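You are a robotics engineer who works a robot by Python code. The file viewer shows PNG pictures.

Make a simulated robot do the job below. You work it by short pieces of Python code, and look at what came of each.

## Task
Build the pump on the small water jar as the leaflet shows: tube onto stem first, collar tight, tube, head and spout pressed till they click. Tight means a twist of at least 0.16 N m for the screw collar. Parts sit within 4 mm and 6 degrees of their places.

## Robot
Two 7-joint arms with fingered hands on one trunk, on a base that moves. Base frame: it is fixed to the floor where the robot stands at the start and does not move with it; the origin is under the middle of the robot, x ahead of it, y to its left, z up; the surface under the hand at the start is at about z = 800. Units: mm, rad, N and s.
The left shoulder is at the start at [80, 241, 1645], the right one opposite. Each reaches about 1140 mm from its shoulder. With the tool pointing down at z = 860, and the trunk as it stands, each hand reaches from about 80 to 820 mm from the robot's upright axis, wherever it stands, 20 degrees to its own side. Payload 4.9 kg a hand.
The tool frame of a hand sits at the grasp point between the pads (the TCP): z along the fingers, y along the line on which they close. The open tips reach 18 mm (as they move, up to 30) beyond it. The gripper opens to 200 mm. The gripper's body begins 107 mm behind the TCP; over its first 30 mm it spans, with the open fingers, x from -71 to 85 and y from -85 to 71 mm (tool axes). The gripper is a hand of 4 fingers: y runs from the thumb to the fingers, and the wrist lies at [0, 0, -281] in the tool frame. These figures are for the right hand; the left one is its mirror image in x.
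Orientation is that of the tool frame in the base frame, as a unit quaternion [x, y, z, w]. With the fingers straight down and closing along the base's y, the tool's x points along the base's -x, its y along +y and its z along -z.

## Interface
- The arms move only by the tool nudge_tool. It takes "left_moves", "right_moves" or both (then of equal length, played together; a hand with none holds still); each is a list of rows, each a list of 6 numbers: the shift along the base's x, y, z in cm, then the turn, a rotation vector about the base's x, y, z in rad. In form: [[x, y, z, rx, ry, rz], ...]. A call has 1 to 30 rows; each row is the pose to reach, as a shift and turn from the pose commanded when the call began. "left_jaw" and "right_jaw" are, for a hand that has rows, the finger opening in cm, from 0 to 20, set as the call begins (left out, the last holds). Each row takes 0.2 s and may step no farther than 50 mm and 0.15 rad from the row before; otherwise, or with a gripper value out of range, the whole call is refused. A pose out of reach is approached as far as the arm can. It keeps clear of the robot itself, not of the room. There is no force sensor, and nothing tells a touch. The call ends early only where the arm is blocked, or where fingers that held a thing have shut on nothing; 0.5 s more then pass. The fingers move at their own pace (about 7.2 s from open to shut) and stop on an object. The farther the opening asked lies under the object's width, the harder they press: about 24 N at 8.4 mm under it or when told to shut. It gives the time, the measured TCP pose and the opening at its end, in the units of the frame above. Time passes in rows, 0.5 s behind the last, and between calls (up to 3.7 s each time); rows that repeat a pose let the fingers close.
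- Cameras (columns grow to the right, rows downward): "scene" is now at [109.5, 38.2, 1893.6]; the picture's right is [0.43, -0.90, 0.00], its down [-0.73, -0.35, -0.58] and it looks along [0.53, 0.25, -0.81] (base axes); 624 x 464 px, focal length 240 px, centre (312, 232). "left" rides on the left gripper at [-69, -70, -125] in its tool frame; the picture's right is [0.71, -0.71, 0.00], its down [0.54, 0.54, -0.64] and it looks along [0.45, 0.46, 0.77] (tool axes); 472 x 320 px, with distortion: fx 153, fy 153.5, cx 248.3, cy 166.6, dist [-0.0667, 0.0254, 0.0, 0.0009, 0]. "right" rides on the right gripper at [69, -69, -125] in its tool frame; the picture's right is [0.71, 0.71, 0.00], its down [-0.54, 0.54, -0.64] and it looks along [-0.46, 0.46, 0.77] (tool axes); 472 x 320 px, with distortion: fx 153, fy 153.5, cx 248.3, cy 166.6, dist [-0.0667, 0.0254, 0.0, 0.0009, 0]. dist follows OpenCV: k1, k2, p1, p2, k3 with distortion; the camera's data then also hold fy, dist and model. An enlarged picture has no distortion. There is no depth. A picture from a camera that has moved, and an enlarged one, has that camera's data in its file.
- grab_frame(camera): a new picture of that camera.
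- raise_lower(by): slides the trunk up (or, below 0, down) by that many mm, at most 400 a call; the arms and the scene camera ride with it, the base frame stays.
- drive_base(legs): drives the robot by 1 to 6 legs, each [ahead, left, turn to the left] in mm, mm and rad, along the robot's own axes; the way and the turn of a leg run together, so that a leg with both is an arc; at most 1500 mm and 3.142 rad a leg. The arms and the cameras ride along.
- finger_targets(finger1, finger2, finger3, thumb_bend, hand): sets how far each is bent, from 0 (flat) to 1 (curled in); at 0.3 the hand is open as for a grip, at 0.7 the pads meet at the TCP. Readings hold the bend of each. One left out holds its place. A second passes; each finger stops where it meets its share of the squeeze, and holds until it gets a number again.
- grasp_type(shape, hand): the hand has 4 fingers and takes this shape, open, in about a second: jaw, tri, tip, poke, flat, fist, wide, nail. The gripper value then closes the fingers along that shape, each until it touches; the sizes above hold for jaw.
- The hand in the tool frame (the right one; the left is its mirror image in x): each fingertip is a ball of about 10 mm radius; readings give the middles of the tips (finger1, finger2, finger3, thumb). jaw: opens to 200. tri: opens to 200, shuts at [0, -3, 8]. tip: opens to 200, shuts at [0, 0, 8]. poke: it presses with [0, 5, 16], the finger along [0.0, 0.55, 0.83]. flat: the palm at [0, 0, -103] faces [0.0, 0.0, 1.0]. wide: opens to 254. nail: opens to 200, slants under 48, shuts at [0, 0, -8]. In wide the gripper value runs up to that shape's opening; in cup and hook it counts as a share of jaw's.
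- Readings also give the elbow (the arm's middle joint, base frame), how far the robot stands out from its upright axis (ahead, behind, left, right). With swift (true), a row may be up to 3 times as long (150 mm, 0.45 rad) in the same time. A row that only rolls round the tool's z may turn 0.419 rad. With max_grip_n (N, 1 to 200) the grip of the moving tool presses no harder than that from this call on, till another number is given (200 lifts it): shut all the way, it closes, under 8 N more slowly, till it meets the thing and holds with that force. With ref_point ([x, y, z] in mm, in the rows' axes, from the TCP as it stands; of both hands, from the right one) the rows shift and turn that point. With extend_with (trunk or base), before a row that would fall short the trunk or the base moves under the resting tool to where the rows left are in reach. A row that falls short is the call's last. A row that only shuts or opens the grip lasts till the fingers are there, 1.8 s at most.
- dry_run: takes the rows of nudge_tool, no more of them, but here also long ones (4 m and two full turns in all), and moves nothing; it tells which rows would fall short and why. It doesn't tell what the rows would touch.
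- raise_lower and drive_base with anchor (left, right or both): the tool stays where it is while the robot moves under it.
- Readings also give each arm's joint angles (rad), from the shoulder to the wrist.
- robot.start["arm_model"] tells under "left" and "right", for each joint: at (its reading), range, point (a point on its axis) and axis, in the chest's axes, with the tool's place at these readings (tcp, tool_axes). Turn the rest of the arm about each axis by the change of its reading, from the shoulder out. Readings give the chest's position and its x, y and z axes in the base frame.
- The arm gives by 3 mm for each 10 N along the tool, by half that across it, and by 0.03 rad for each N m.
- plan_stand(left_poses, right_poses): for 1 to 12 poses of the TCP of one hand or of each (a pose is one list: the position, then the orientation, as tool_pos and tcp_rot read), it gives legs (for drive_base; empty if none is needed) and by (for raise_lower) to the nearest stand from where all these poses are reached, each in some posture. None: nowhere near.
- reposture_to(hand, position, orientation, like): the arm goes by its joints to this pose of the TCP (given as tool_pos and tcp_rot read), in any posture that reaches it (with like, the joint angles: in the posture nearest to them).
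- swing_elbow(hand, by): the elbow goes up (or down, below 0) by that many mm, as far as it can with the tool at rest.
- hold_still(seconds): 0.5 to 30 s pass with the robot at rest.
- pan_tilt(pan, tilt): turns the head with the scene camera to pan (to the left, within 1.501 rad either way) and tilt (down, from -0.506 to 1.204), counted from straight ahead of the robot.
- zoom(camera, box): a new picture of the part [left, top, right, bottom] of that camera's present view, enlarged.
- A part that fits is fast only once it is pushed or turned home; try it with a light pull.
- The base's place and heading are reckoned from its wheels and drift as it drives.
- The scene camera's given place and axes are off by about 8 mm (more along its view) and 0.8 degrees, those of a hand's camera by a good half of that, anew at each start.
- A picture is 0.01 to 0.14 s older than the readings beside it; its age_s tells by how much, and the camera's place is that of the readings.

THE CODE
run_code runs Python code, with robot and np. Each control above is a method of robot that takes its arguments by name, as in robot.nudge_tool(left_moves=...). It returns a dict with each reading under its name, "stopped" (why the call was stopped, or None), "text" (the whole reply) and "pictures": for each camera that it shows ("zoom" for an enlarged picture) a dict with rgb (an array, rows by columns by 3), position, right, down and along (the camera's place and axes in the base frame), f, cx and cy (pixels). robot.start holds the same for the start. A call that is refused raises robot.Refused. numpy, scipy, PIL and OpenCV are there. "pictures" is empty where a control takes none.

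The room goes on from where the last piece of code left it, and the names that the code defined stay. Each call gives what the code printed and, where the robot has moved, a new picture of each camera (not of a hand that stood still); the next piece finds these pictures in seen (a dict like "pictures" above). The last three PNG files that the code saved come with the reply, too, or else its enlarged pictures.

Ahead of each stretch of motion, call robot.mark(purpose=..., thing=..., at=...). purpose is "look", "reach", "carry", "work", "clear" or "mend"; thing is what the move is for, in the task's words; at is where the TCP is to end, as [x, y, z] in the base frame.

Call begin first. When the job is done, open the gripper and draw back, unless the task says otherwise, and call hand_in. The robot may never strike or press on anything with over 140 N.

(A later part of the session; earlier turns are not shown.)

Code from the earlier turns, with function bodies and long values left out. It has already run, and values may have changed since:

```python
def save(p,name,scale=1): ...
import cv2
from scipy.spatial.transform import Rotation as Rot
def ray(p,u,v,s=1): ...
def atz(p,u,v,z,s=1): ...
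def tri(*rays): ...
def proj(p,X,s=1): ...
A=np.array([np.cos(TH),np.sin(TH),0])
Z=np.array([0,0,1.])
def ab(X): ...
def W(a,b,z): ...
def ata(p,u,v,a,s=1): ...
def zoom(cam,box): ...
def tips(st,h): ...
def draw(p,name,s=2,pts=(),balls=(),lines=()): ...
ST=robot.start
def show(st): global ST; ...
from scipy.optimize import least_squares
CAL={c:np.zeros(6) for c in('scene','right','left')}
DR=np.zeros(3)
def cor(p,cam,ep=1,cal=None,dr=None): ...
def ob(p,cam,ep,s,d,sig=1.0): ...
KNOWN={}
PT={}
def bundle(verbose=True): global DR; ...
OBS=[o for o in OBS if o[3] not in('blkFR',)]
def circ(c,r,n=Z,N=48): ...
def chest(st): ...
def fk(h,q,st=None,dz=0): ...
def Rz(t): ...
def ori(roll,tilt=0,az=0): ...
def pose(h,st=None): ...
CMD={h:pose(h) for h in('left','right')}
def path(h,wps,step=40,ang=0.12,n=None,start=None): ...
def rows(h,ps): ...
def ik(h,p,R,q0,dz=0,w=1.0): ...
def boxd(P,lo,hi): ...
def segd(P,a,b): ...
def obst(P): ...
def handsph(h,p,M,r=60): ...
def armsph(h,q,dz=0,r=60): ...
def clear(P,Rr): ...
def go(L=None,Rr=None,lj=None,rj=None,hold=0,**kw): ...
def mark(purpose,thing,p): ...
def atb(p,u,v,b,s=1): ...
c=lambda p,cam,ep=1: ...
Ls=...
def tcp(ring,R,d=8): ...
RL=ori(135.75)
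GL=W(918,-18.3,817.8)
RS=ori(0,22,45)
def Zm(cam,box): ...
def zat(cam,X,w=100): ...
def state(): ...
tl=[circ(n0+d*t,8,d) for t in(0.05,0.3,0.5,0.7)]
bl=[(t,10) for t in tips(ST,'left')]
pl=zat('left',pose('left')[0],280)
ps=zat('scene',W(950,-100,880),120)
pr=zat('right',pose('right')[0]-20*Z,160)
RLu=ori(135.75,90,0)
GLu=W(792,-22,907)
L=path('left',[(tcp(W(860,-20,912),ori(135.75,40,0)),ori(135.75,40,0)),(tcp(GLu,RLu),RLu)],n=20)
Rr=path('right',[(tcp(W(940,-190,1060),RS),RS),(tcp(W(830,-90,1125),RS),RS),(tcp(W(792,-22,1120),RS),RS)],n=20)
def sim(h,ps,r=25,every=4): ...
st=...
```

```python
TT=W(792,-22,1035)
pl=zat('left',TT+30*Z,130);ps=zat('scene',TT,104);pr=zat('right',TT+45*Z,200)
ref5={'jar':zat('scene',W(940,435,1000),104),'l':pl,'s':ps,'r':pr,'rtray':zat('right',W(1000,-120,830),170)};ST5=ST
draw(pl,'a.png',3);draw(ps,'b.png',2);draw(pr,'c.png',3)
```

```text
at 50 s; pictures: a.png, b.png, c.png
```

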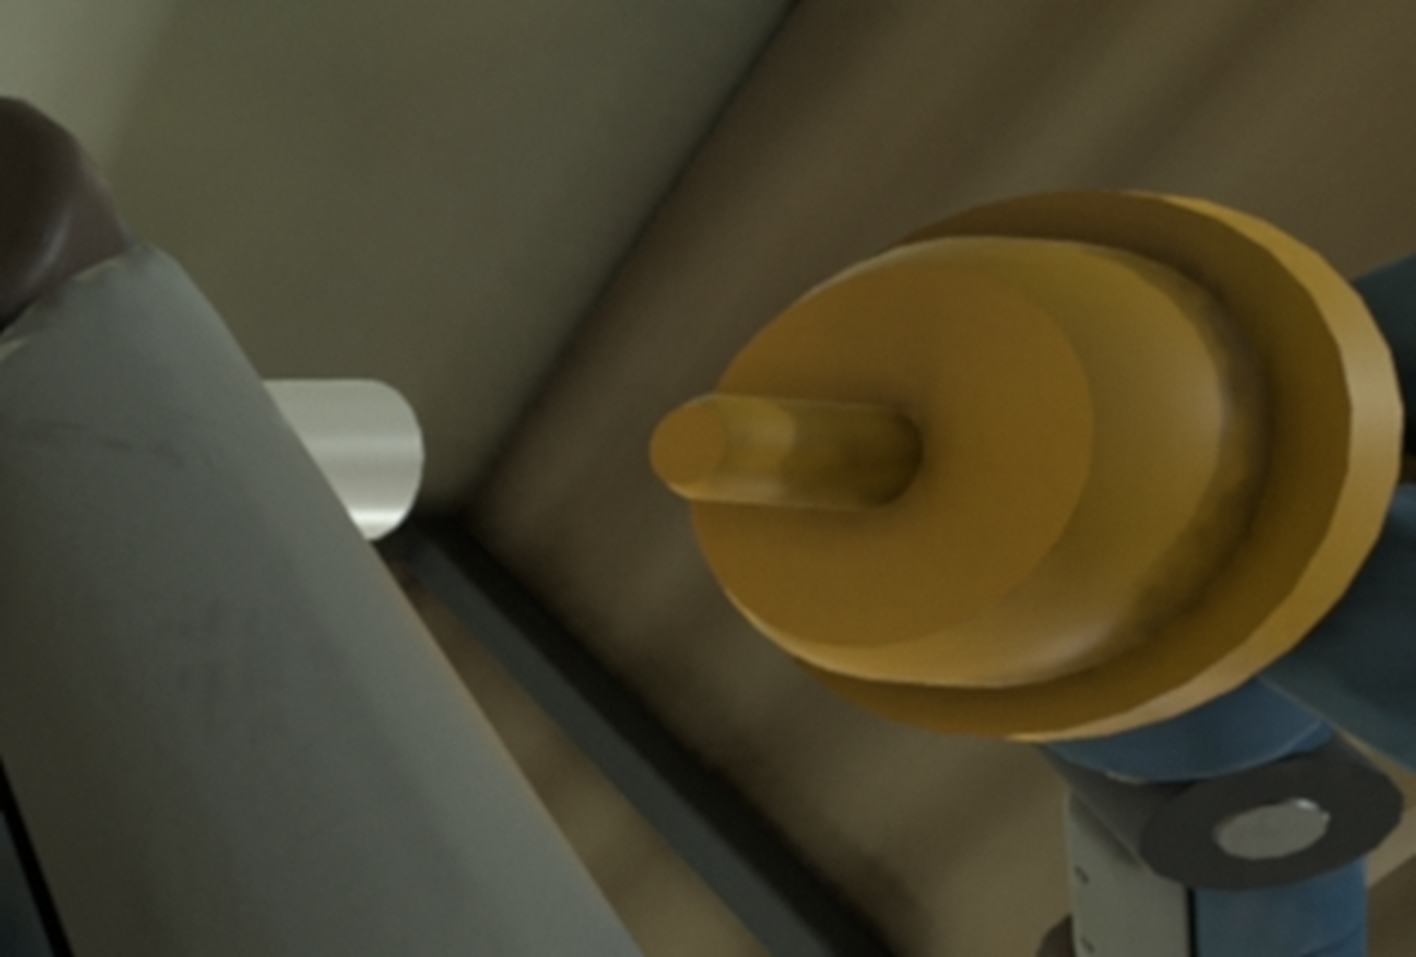

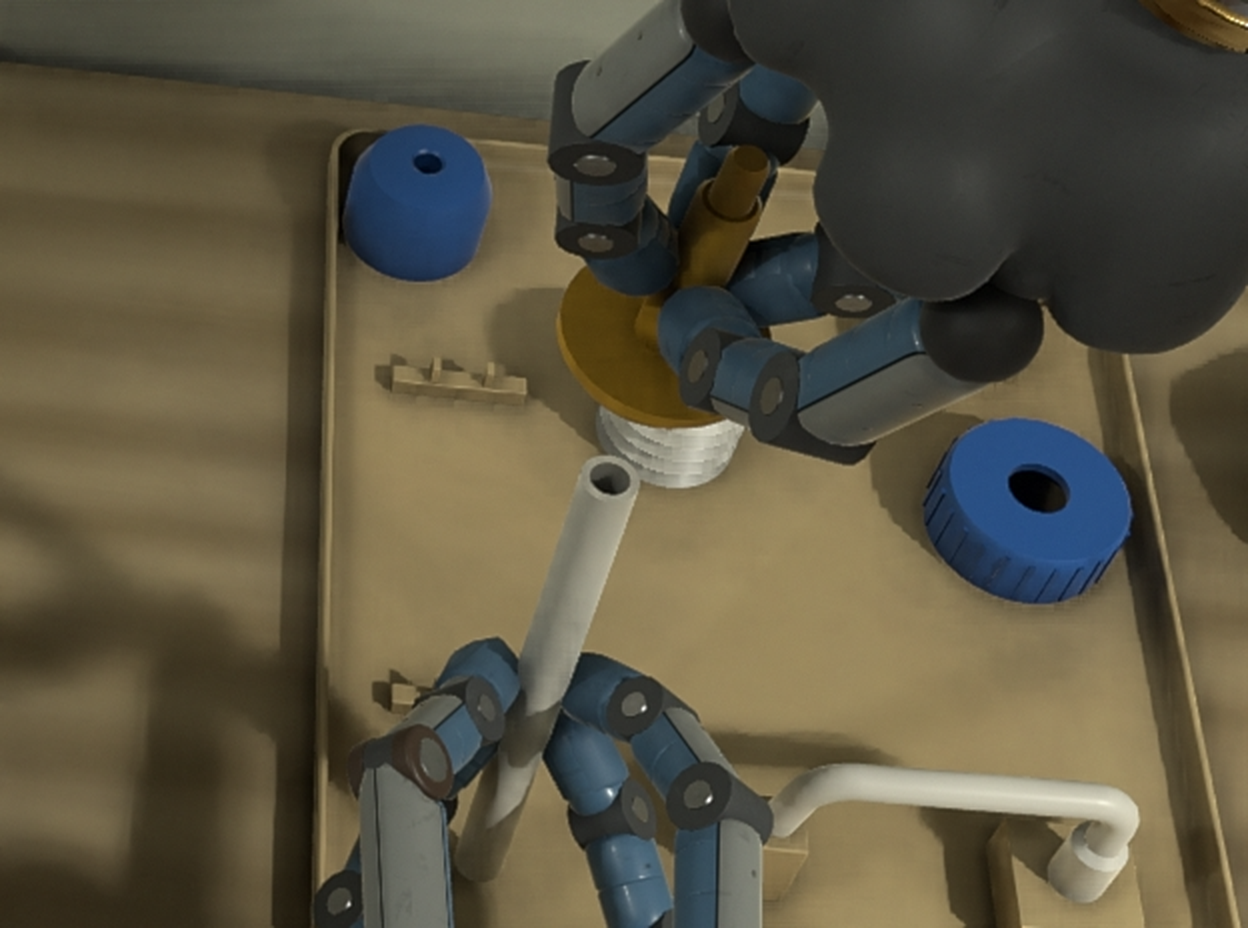

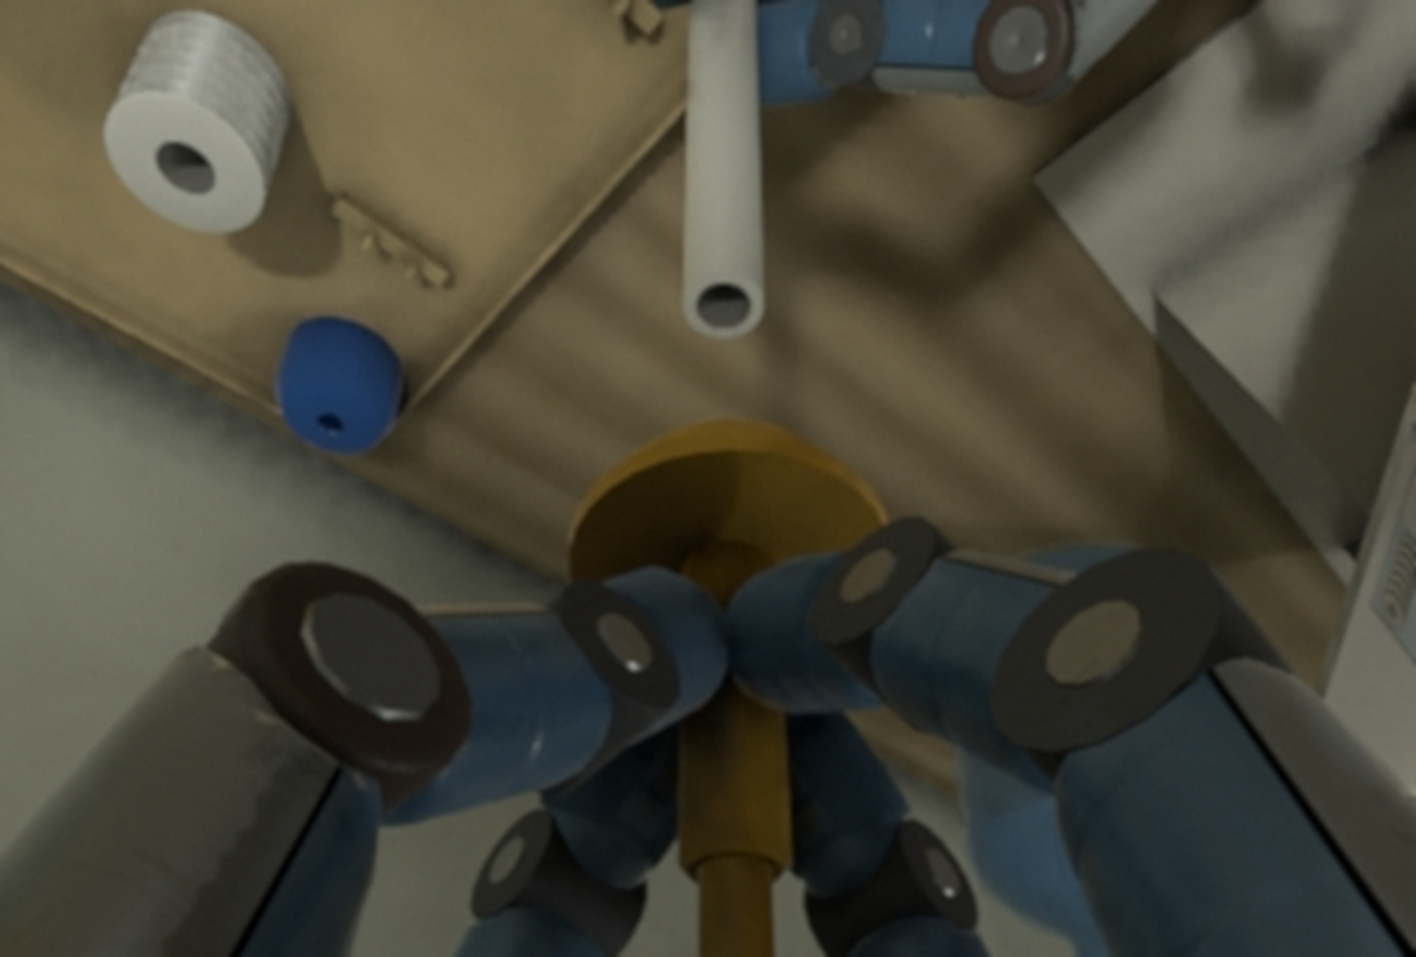

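```python
from scipy.ndimage import map_coordinates,gaussian_filter
def axis_of(x): 
    n=W(x[3],x[4],1.0);return W(*x[:3]),n/np.linalg.norm(n)
def curves(p,kind,c,n,a):
    if kind=='c': return [proj(p,circ(c+a[0]*n,a[1],n,120))]
    if kind=='p': q=proj(p,c+a[0]*n); return [np.array([q,q+1e-4])]
    v=p['position']-c;v-=n*(v@n);D=np.linalg.norm(v);v/=D;w=np.cross(n,v);r=a[0];k=r/D
    return [proj(p,np.array([c+r*(k*v+sg*np.sqrt(1-k*k)*w)+h*n for h in(a[1],a[2])])) for sg in(1,-1)]
def nearest(cs,u):
    best=None
    for C in cs:
        a,b=C[:-1],C[1:];d=b-a;t=np.clip(((u-a)*d).sum(1)/(d*d).sum(1),0,1);q=a+t[:,None]*d;e=np.linalg.norm(u-q,axis=1);i=e.argmin()
        nn=np.array([d[i,1],-d[i,0]])/np.linalg.norm(d[i])
        if best is None or e[i]<best[0]: best=(e[i],q[i],nn)
    return best
def snap(p,u,nn,w=2.5):
    if 'g' not in p: p['g']=gaussian_filter(np.sqrt(p['rgb'].astype(float))*0+p['rgb'],(0.7,0.7,0))
    t=np.arange(-w-.5,w+.51,.1);tt=np.array([-nn[1],nn[0]]);prof=0
    for k in np.arange(-2,2.1,1):
        q=u-.5+k*tt+t[:,None]*nn;prof=prof+np.stack([map_coordinates(p['g'][...,ch],[q[:,1],q[:,0]],order=1,mode='nearest') for ch in range(3)],1)
    g=np.linalg.norm(prof[10:]-prof[:-10],axis=1);i=g.argmax()
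    return u+t[5+i]*nn if 0<i<len(g)-1 else u
def fit(feats,x0,dims,free={},tilt_sd=1.0,pos_sd=(1e3,1e3,1e3),dosnap=True,out=None):
    "feats: (picture,scale,kind,args,points); free: dim->prior sd"
    F=[(p,kind,args,[np.array(u,float)/s for u in us]) for p,s,kind,args,us in feats];fk_=list(free);x0=np.array(x0,float)
    def unpack(x): D=dict(dims);D.update(zip(fk_,x[5:]));return (*axis_of(x),D)
    def res(x):
        c,n,D=unpack(x);r=[]
        for p,kind,args,us in F:
            cs=curves(p,kind,c,n,[D.get(k,k) for k in args])
            for u in us:
                e,q,nn=nearest(cs,u)
                r+=list(u-q) if kind=='p' else [np.sign((u-q)@nn)*e]
        return np.r_[np.array(r)/0.6,[(x[5+i]-dims[k])/free[k] for i,k in enumerate(fk_)],(x[3:5]-x0[3:5])/tilt_sd,(x[:3]-x0[:3])/pos_sd]
    x=np.r_[x0,[dims[k] for k in fk_]];xs=np.r_[1,1,1,.02,.02,[1]*len(fk_)]
    s=least_squares(res,x,x_scale=xs,loss='soft_l1',diff_step=None)
    if dosnap:
        c,n,D=unpack(s.x)
        for p,kind,args,us in F:
            if kind=='p': continue
            cs=curves(p,kind,c,n,[D.get(k,k) for k in args]); us[:]=[snap(p,u,nearest(cs,u)[2]) for u in us]
        s=least_squares(res,s.x,x_scale=xs,loss='soft_l1')
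    c,n,D=unpack(s.x);sd=np.sqrt(np.diag(np.linalg.pinv(s.jac.T@s.jac)))
    print('c',np.round(s.x[:3],2).tolist(),'tilt deg',np.round(np.degrees(s.x[3:5]),2).tolist(),'sd',np.round(sd[:3],2).tolist(),np.round(np.degrees(sd[3:5]),2).tolist(),'rms px %.2f'%(0.6*np.sqrt((s.fun**2).mean())),{k:round(D[k],2) for k in fk_})
    return c,n,D
SD=dict(Rf=27,tf=-4,hp=-16,Rp=19,rb=5,hb=-32,rt=4.2,rs=7.5,hs=56,rtip=5,ht=72)
fe=[(pl,3,'c',['hb','rt'],[(650,450),(660,420),(660,480),(727,447),(718,478),(720,418)]),
(pl,3,'s',['rb',-34,-10],[(760,395),(860,402),(740,504),(850,509)]),
(pl,3,'c',['hp','Rp'],[(1094,430),(1060,320),(1070,520),(1000,600),(870,646),(720,578),(694,515),(730,370)]),
(pl,3,'c',['tf','Rf'],[(1351,410),(1320,305),(1240,228),(1100,190),(960,212),(1320,550),(1200,675),(1000,736),(860,705)]),
(pl,3,'c',[0,'Rf'],[(1401,420),(1385,335),(1378,530),(1300,640)]),
(pr,3,'c',['tf','Rf'],[(725,419),(650,437),(810,440),(595,483),(863,483)]),
(pr,3,'c',[0,'Rf'],[(725,451),(650,468),(810,470),(590,518)]),
(pr,3,'s',['rs',20,60],[(679,760),(679,840),(789,760),(792,840)]),
(pr,3,'s',['rtip',50,75],[(699,900),(699,945),(773,900),(774,945)]),
(ps,2,'p',['ht'],[(747,165)]),
(ps,2,'c',['tf','Rf'],[(558,335),(575,378),(620,414),(680,427)]),(ps,2,'c',[0,'Rf'],[(575,276)])]
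cS,nS,SD=fit(fe,[792,-22,1092,0,0],SD,free={k:2 for k in SD if k!='hs'})
TD=dict(r=8,ri=5.3,L=-215.5)
ft=[(pl,3,'c',[0,'r'],[(424,455),(412,405),(410,515)]),(pl,3,'s',['r',-30,2],[(290,380),(350,379)]),
(pr,3,'c',[0,'ri'],[(697,304),(750,304),(723,283),(723,326)]),(pr,3,'c',[0,'r'],[(723,338),(695,328),(752,328)]),(pr,3,'s',['r',-140,2],[(684,280),(764,280),(687,150),(761,150),(691,30)]),
(ps,2,'p',[0],[(610,478)]),(ps,2,'s',['r',-217,2],[(567,520),(620,550),(535,620),(590,630),(470,815),(512,840)]),(ps,2,'c',['L','r'],[(478,881),(462,874),(494,876)])]
cT,nT,TD=fit(ft,[792,-22,1028,0,0],TD,free={'r':.3,'ri':.5,'L':1})
print('barb tip',ab(cS+SD['hb']*nS),'tube bottom',ab(cT+TD['L']*nT))
def stemL(c,n): return [circ(c+SD.get(h,h)*n,SD[r],n) for h,r in((0,'Rf'),('tf','Rf'),('hp','Rp'),('hp','rb'),('hb','rt'),('hs','rs'),('ht','rt'))]
def tubeL(c,n): return [circ(c,TD['r'],n),circ(c,TD['ri'],n),circ(c+TD['L']*n,TD['r'],n)]
LL=stemL(cS,nS)+tubeL(cT,nT)
draw(pl,'a.png',2,lines=LL);draw(ps,'b.png',1.6,lines=LL);draw(pr,'c.png',2,lines=LL)
```

```text
c [791.71, -19.84, 1094.69] tilt deg [-3.19, -0.61] sd [0.18, 0.23, 0.32] [0.41, 0.22] rms px 1.46 {'Rf': np.float64(26.11), 'tf': np.float64(-4.27), 'hp': np.float64(-17.19), 'Rp': np.float64(19.13), 'rb': np.float64(5.24), 'hb': np.float64(-34.39), 'rt': np.float64(4.13), 'rs': np.float64(8.37), 'rtip': np.float64(4.92), 'ht': np.float64(67.44)}
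c [792.51, -20.35, 1027.65] tilt deg [4.15, 0.07] sd [0.28, 0.22, 0.33] [0.6, 0.23] rms px 2.34 {'r': np.float64(7.66), 'ri': np.float64(5.58), 'L': np.float64(-217.93)}
barb tip [ 793.6  -19.5 1060.4] tube bottom [776.8 -20.6 810.3]
at 50 s; pictures: a.png, b.png, c.png
```

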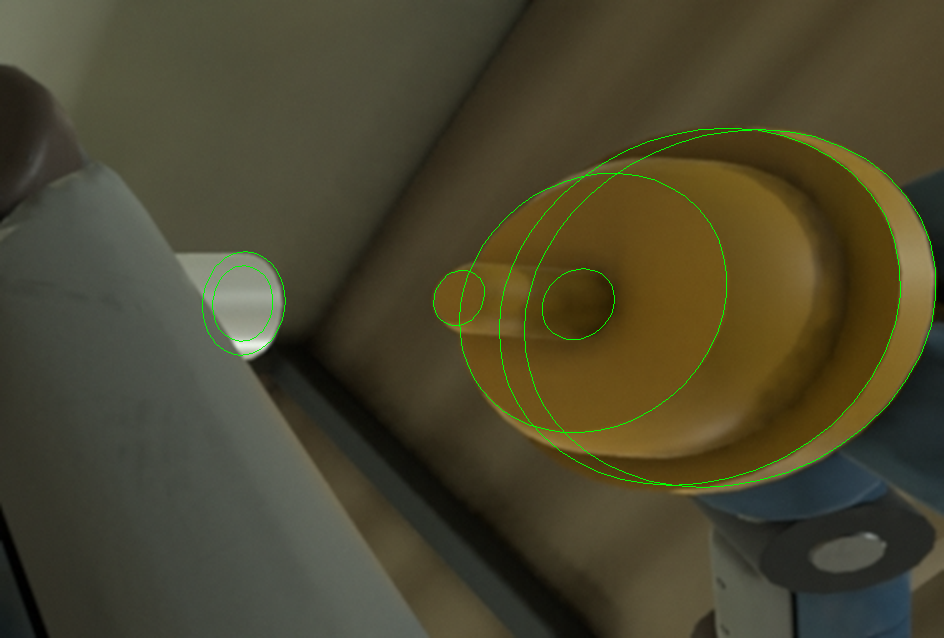

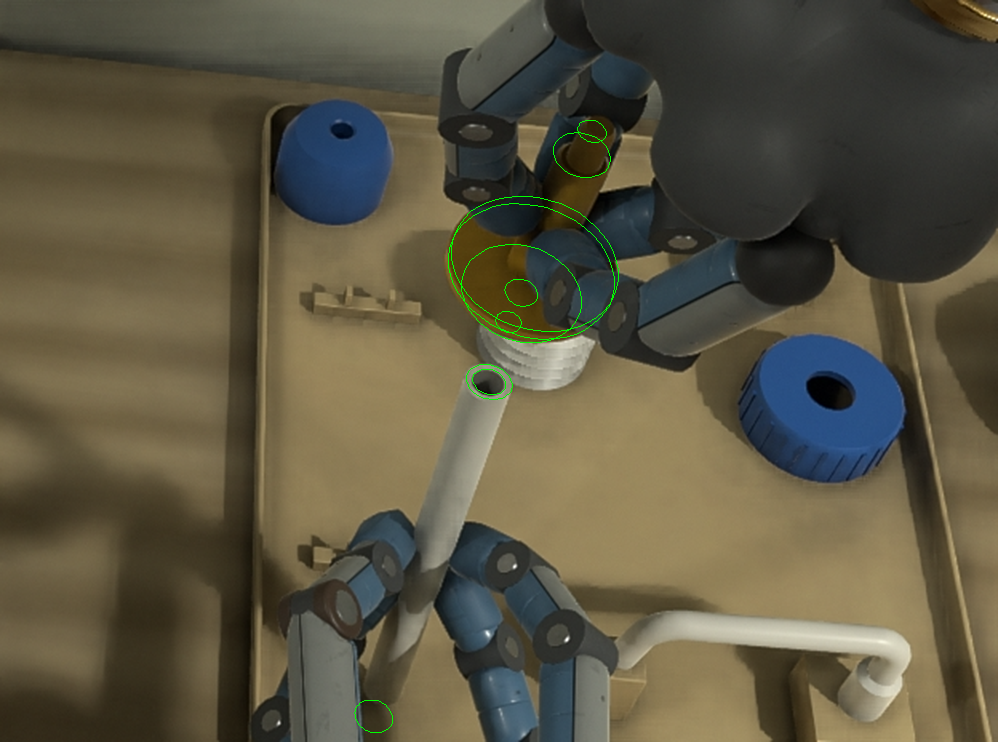

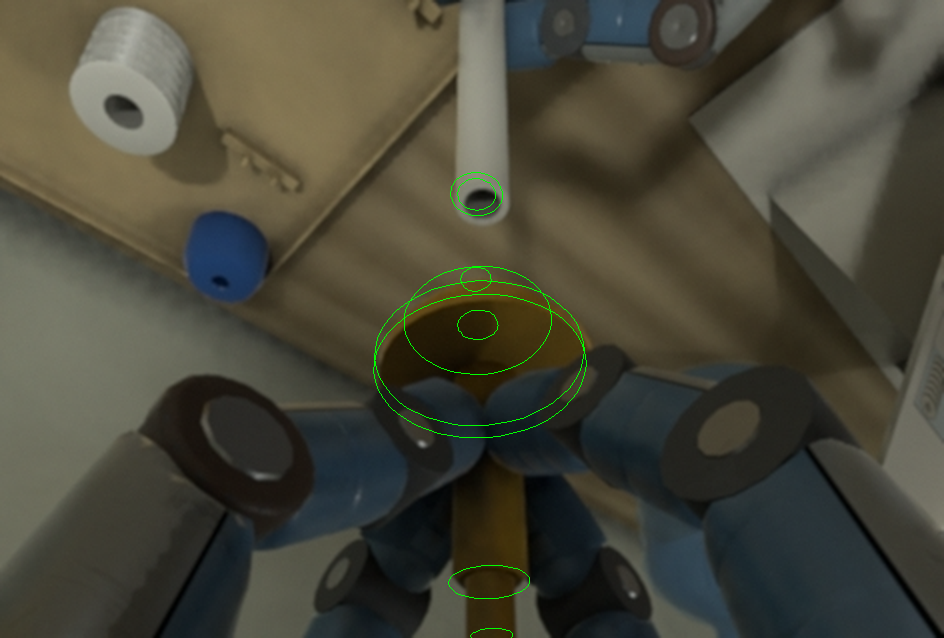

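```python
ref5['rtube']=zat('right',W(792,-22,900),150);ref5['ltray']=zat('left',W(950,-20,820),150)
draw(ref5['rtray'],'a.png',3,pts=[PT[k] for k in('collar','bell','head')]);draw(ref5['ltray'],'b.png',3,pts=[PT[k] for k in('collar','bell','head')]);draw(ref5['rtube'],'c.png',3,balls=[(t,10) for t in tips(ST,'left')],pts=[PT[k] for k in('leafBack','leafBR')])
```

```text
at 50 s; pictures: a.png, b.png, c.png
```

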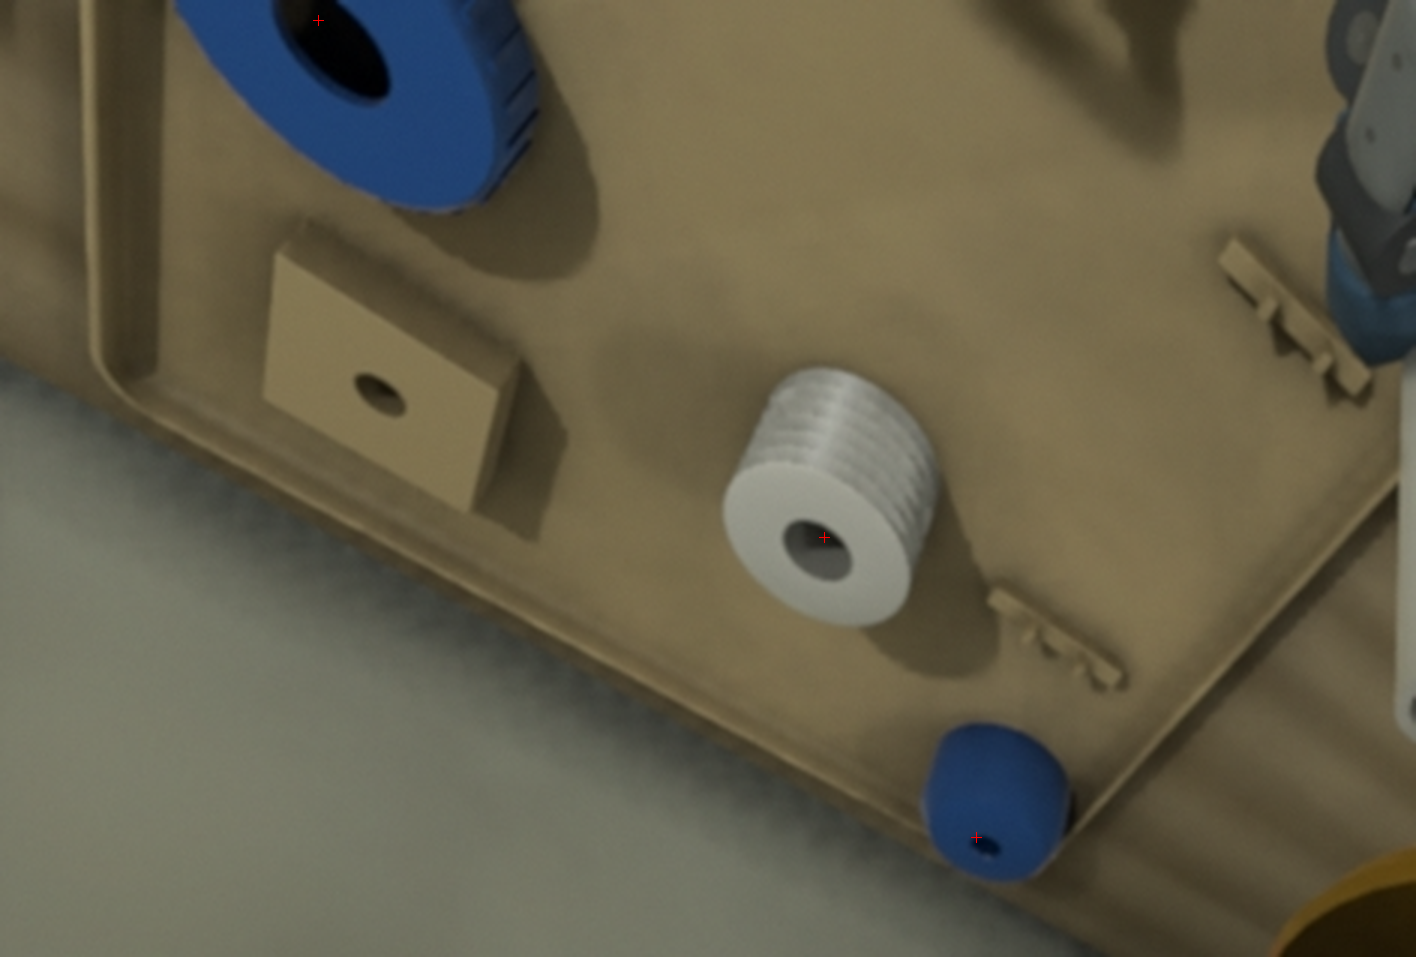

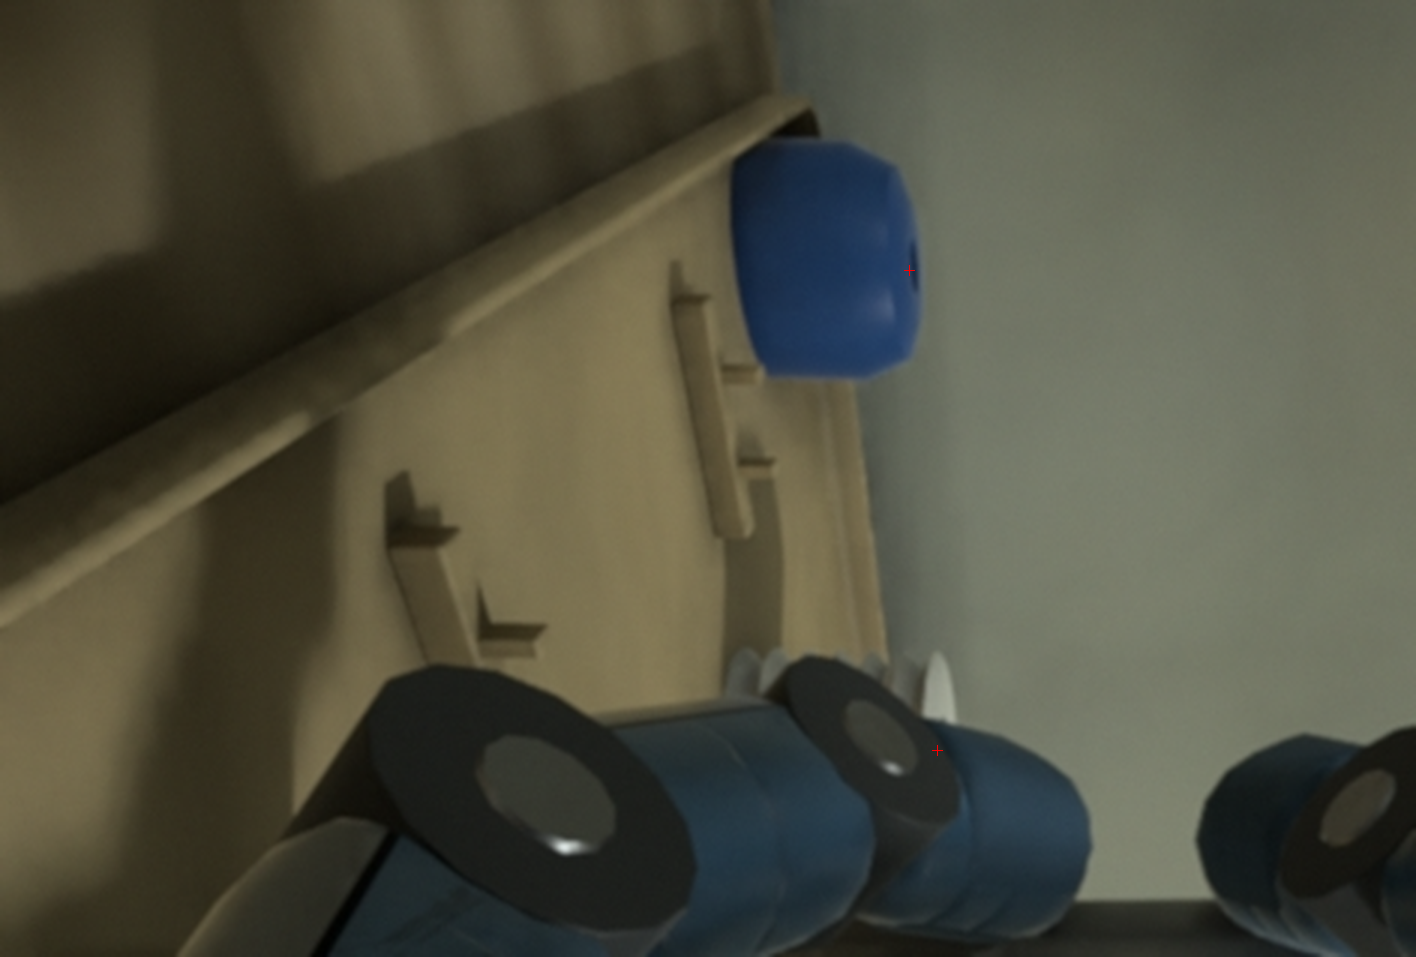

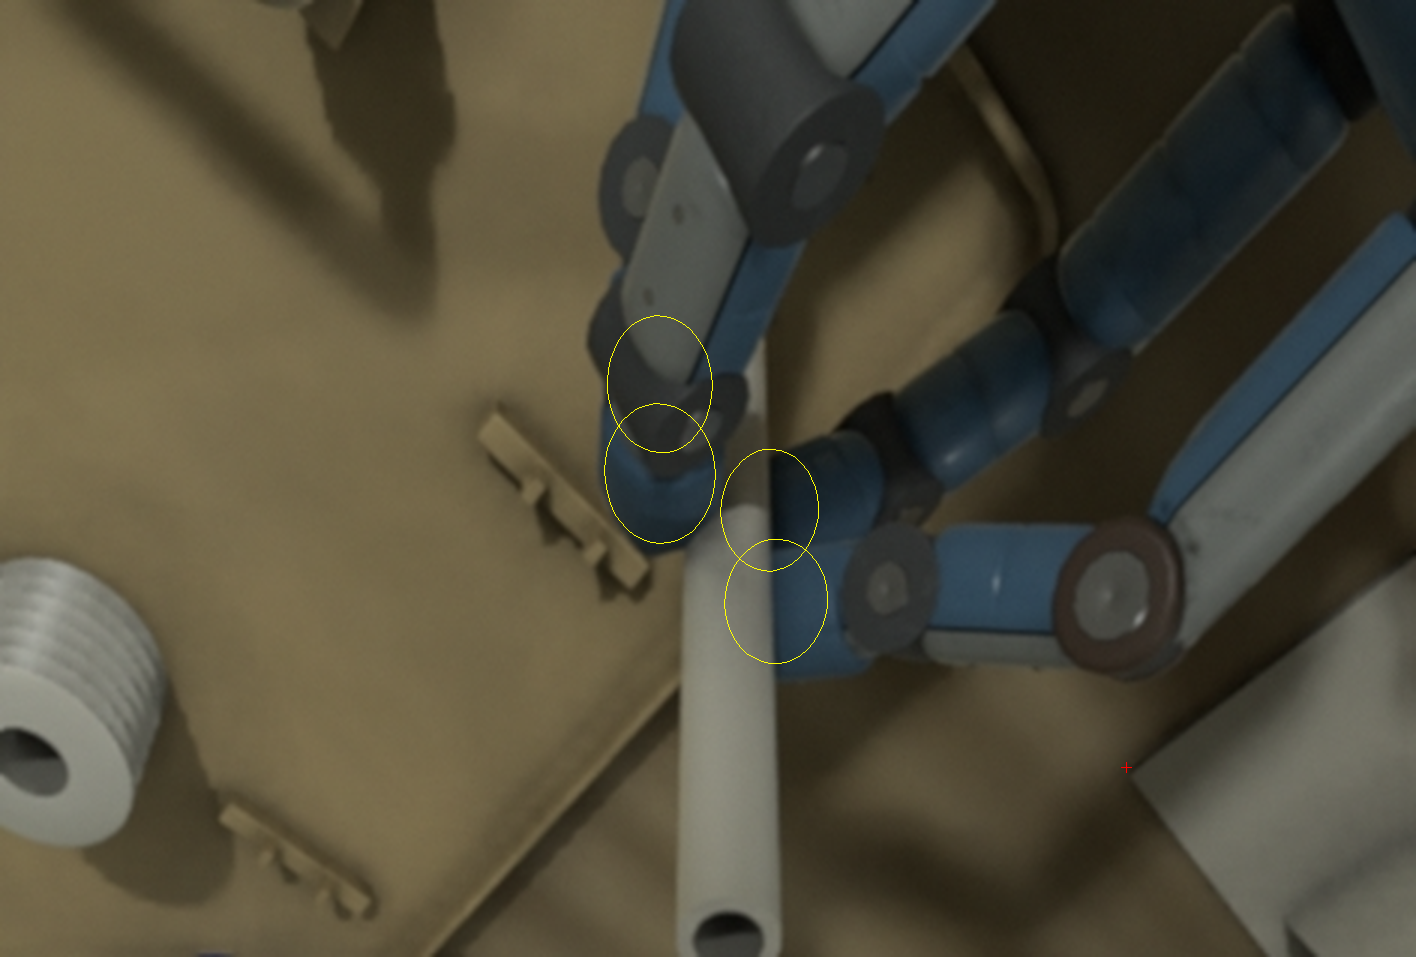

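```python
NZ={}
def skey(p,cam): return (cam,)+tuple(np.round(p['position'],1))+tuple(np.round(p['along'],3))
def cor(p,cam,ep=1,cal=None,dr=None,nz=None):
    p=p.get('raw',p);c=CAL[cam] if cal is None else cal; dr=DR if dr is None else dr
    if nz is None: nz=NZ.get(skey(p,cam),np.zeros(6))
    M=np.stack([p['right'],p['down'],p['along']],1).astype(float)
    pos=p['position']+M@c[:3]; M=M@cv2.Rodrigues(c[3:].copy())[0]
    Rn=cv2.Rodrigues(nz[3:].copy())[0];piv=pos+(0 if cam=='scene' else 150)*M[:,2]
    pos=piv+Rn@(pos-piv)+nz[:3];M=Rn@M
    if ep==0:
        Rz_=cv2.Rodrigues(np.array([0,0,dr[2]]))[0]; pos=Rz_@pos+[dr[0],dr[1],0]; M=Rz_@M
    q=dict(p);q.update(position=pos,right=M[:,0],down=M[:,1],along=M[:,2],raw=p,cam=cam);return q
def re(p): return cor(p['raw'],p['cam'])
def ob2(p,s,d,sig=1.0): ob(p['raw'],p['cam'],1,s,d,sig)
def bundle(show_pts=()):
    global DR
    from scipy.sparse import lil_matrix
    names=sorted({o[3] for o in OBS if o[3] not in KNOWN});keys=sorted({skey(o[0],o[1]) for o in OBS})
    X0=[PT[n] if n in PT else tri(*[ray(cor(o[0],o[1],o[2]),*o[4]) for o in OBS if o[3]==n])[0] for n in names]
    cams=['scene','right','left'];K=21+6*len(keys)
    pri=np.r_[[5,5,8,.009,.009,.009],[3,3,4.5,.005,.005,.005]*2,[4,4,.005],np.ravel([[.5,.5,.5,.0007,.0007,.0007] if k[0]=='scene' else [.5,.5,.5,.0025,.0025,.0025] for k in keys])]
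    own=lambda o:o[3] in KNOWN and o[1]!='scene'
    ki=[keys.index(skey(o[0],o[1])) for o in OBS]
    def res(x):
        y=x[:K]*pri;P=dict(zip(names,x[K:].reshape(-1,3)));r=[x[:K]];cache={}
        for o,j in zip(OBS,ki):
            p,cam,ep,k,uv,sig=o;e=1 if k in KNOWN else ep;key=(id(p),e,own(o));i=cams.index(cam)
            if key not in cache: cache[key]=cor(p,cam,e,y[6*i:6*i+6],y[18:21],y[21+6*j:27+6*j]*(not own(o)))
            r.append((proj(cache[key],KNOWN[k][0] if k in KNOWN else P[k])-uv)/(sig*(1.5 if k in KNOWN else 0.6)))
        return np.concatenate(r)
    x=np.r_[np.r_[CAL['scene'],CAL['right'],CAL['left'],DR,np.ravel([NZ.get(k,np.zeros(6)) for k in keys])]/pri,np.ravel(X0)]
    for it in range(4):
        r=res(x)
        if it<2: J=np.stack([(res(x+1e-3*e)-r)/1e-3 for e in np.eye(len(x))],1)
        w=np.ones(len(r));w[K:]=(1+(r[K:]/2.5)**2)**-.25 if it else 1
        x=x-np.linalg.lstsq(J*w[:,None],r*w,rcond=None)[0]
    y=x[:K]*pri
    for i,c in enumerate(cams): CAL[c]=y[6*i:6*i+6]
    DR=y[18:21];NZ.update(zip(keys,y[21:].reshape(-1,6)));PT.update(zip(names,x[K:].reshape(-1,3)))
    sd=np.sqrt(np.diag(np.linalg.pinv(J.T@J)))
    for i,c in enumerate(cams): print(c,CAL[c]*[1,1,1,1e3,1e3,1e3],'+-',sd[6*i:6*i+6]*pri[6*i:6*i+6]*[1,1,1,1e3,1e3,1e3])
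    for i,n in enumerate(names):
        if n in show_pts: print(n,ab(PT[n]),'+-',sd[K+3*i:K+3+3*i])
    r=res(x)[K:].reshape(-1,2);print('rms',np.sqrt((r**2).mean()).round(2),'state rms',np.sqrt((x[21:K]**2).mean()).round(2),[(o[3],o[1],q) for o,q in zip(OBS,r) if np.abs(q).max()>2.5])
ob2(ref5['rtray'],3,{'head':(985,846),'bell2':(818,550),'collar':(331,39),'blkH':(380,395)})
ob2(ref5['r'],3,{'head':(331,423),'bell2':(185,168),'leafBack':(1033,178),'mouth5':(723.5,304.5)})
ob2(ref5['rtube'],3,{'leafBack':(1132,778)})
ob2(ref5['ltray'],3,{'head':(914,266)})
ob2(ref5['s'],2,{'head':(428,162),'collar':(1038,489),'mouth5':(610,478)})
ob2(ref5['l'],3,{'mouth5':(365,460)},1.5)
ref5['s2']=zat('scene',W(900,-150,830),104)
PT['blkH']=W(1048,-201,821);PT['bell2']=PT['bell']
OBS=[o for o in OBS if o[3] not in('blkH','bell2')]
import time;t0=time.time();bundle(('head','collar','mouth5','stem','tubeN','shB','leafBack'));print(time.time()-t0)
pl,pr,ps=re(ref5['l']),re(ref5['r']),re(ref5['s'])
for p in(pl,pr,ps): print(NZ[skey(p['raw'],p['cam'])]*[1,1,1,1e3,1e3,1e3])
SD=dict(Rf=27,tf=-4,hp=-17,Rp=19,rb=5,hb=-33,rt=4.2,rs=7.5,hs=56,rtip=5,ht=72)
cS,nS,SD=fit([(re(f[0]),)+f[1:] for f in fe],[792,-21,1094,0,0],SD,free={k:2 for k in SD if k!='hs'})
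TD=dict(r=8,ri=5.3,L=-215.5)
cT,nT,TD=fit([(re(f[0]),)+f[1:] for f in ft],[792,-21,1028,0,0],TD,free={'r':.3,'ri':.5,'L':1})
print('barb tip',ab(cS+SD['hb']*nS),'tube bottom',ab(cT+TD['L']*nT))
```

```text
scene [ 2.5  0.  -0.3 -7.   7.  -1.4] +- [1.8 1.7 1.7 1.8 1.9 1.7]
right [-0.4 -2.2  7.4 -0.7 -0.5 -2.3] +- [0.6 0.6 0.8 2.1 2.2 2.2]
left [ 2.8  2.9  4.   2.9 -1.5 -1. ] +- [0.7 0.7 0.9 2.4 2.4 2.2]
collar [ 956.8 -218.5  828.9] +- [0.9 0.7 0.9]
head [1068.5    2.   843.5] +- [1.2 0.8 1. ]
leafBack [788.1 154.7 803. ] +- [1.  1.  1.4]
mouth5 [ 791.7  -19.7 1029. ] +- [0.5 0.5 0.8]
shB [ 897.7  606.  1406.8] +- [2.7 2.9 2.7]
stem [1049.  -200.9  908.8] +- [1.6 0.8 1.6]
tubeN [813.2 -18.5 819.8] +- [0.7 0.7 0.9]
rms 0.51 state rms 0.38 []
0.48078155517578125
[-0.1 -0.   0.2 -0.4 -0.4 -0.6]
[-0.  -0.5 -0.3 -1.9  0.2 -1.9]
[-0.1 -0.2 -0.  -0.4  0.3 -0.6]
c [791.03, -19.32, 1095.49] tilt deg [-2.9, -2.06] sd [0.13, 0.12, 0.22] [0.23, 0.15] rms px 0.80 {'Rf': np.float64(26.69), 'tf': np.float64(-4.39), 'hp': np.float64(-16.6), 'Rp': np.float64(18.96), 'rb': np.float64(5.3), 'hb': np.float64(-34.36), 'rt': np.float64(4.06), 'rs': np.float64(8.27), 'rtip': np.float64(4.96), 'ht': np.float64(68.3)}
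c [791.86, -19.77, 1028.97] tilt deg [1.11, 1.04] sd [0.16, 0.14, 0.21] [0.18, 0.1] rms px 0.49 {'r': np.float64(7.81), 'ri': np.float64(5.12), 'L': np.float64(-215.15)}
barb tip [ 792.8  -18.1 1061.2] tube bottom [787.7 -23.7 813.9]
at 50 s; pictures: 121_zoom.png
```

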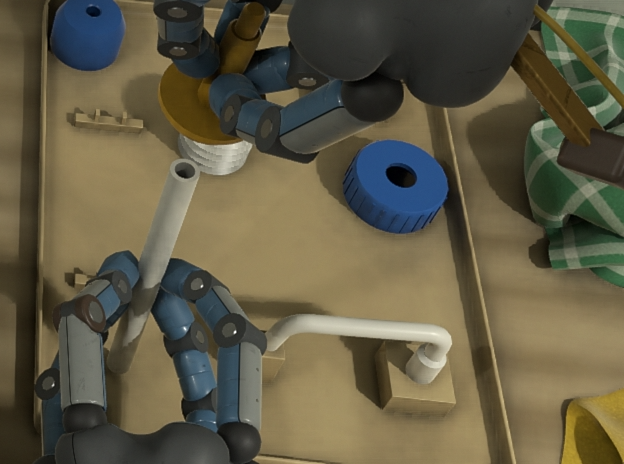

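```python
def align(n,m=Z):
    v=np.cross(n,m);s=np.linalg.norm(v);return Rot.from_rotvec(v/max(s,1e-9)*np.arctan2(s,n@m))
def moved(h,c_now,c_to,dR=Rot.identity(),base='cmd'):
    "tool pose that turns the held thing by dR about c_now and takes c_now to c_to"
    p,R=pose(h);p2=c_to+dR.apply(p-c_now);R2=dR*R
    if base=='cmd': return (CMD[h][0]+p2-p,dR*CMD[h][1])
    return (p2,R2)
def inhand(h,c,n): p,R=pose(h);return R.inv().apply(c-p),R.inv().apply(n)
def world(h,cn,pr_=None): p,R=pr_ or pose(h);return p+R.apply(cn[0]),R.apply(cn[1])
def x5(c,n): m=ab(n);return [*ab(c),m[0]/m[2],m[1]/m[2]]
HS=inhand('right',cS,nS);HT=inhand('left',cT,nT);print(HS,HT)
M0=W(790,-21,803.8+215.2)
L=path('left',[moved('left',cT,M0,align(nT),'meas')],n=8)
Rr=path('right',[moved('right',cS+SD['hb']*nS,M0+4.5*Z,align(nS),'meas')],n=8)
mark('carry','stem onto tube',Rr[-1][0])
st=go(L,Rr,hold=1)
def look3(X,wl=100,wr=200,dr=45):
    return zat('left',X+15*Z,wl),zat('scene',X,104),zat('right',X+dr*Z,wr)
pl,ps,pr=look3(M0,120)
cS,nS=world('right',HS);cT,nT=world('left',HT);print(ab(cS+SD['hb']*nS),ab(cT))
LL=stemL(cS,nS)+tubeL(cT,nT)
draw(pl,'a.png',3);draw(ps,'b.png',1.6,lines=LL);draw(pr,'c.png',3)
```

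```text
(array([ 6.8, -2.9, 32. ]), array([-0.2,  0.2, -0.9])) (array([ 87.1, -86.9,   6.6]), array([ 0.7, -0.7,  0. ]))
t 52.6 stopped None base [171.5, 155.3, 0.402] chest z 1414.2
left abz [785.9 -21.6 897.6] zax [1.0, -0.002, 0.018] yax [0.011, -0.707, -0.707] open 29.0 q [-0.21, 0.87, -2.09, 1.43, -0.63, -1.8, -0.29] elb [ 557.4  331.5 1110.9]
right abz [ 789.   -26.1 1090.3] zax [0.211, 0.225, -0.951] yax [-0.023, 0.974, 0.225] open 8.6 q [1.24, 1.69, -1.79, 2.37, 1.32, -1.07, -0.18] elb [ 587.2 -466.  1458.8]
left err [ 0.6 -1.   1.7] [-2.5 -2.7 -2.4] tips [[-22.3, 0.4, 6.9], [0.1, 21.5, 6.8], [20.5, -0.3, 7.3], [-0.2, -23.1, 7.0]]
right err [-0.6 -0.4 -0. ] [-3.9  4.3  2.8] tips [[15.4, -0.3, 7.0], [0.3, 17.9, 8.9], [-14.1, 0.0, 6.7], [-0.3, -11.9, 7.6]]
[ 789.1  -21.7 1023.5] [ 790.3  -21.7 1020.7]
at 53 s; pictures: scene, right, left, a.png, b.png, c.png
```

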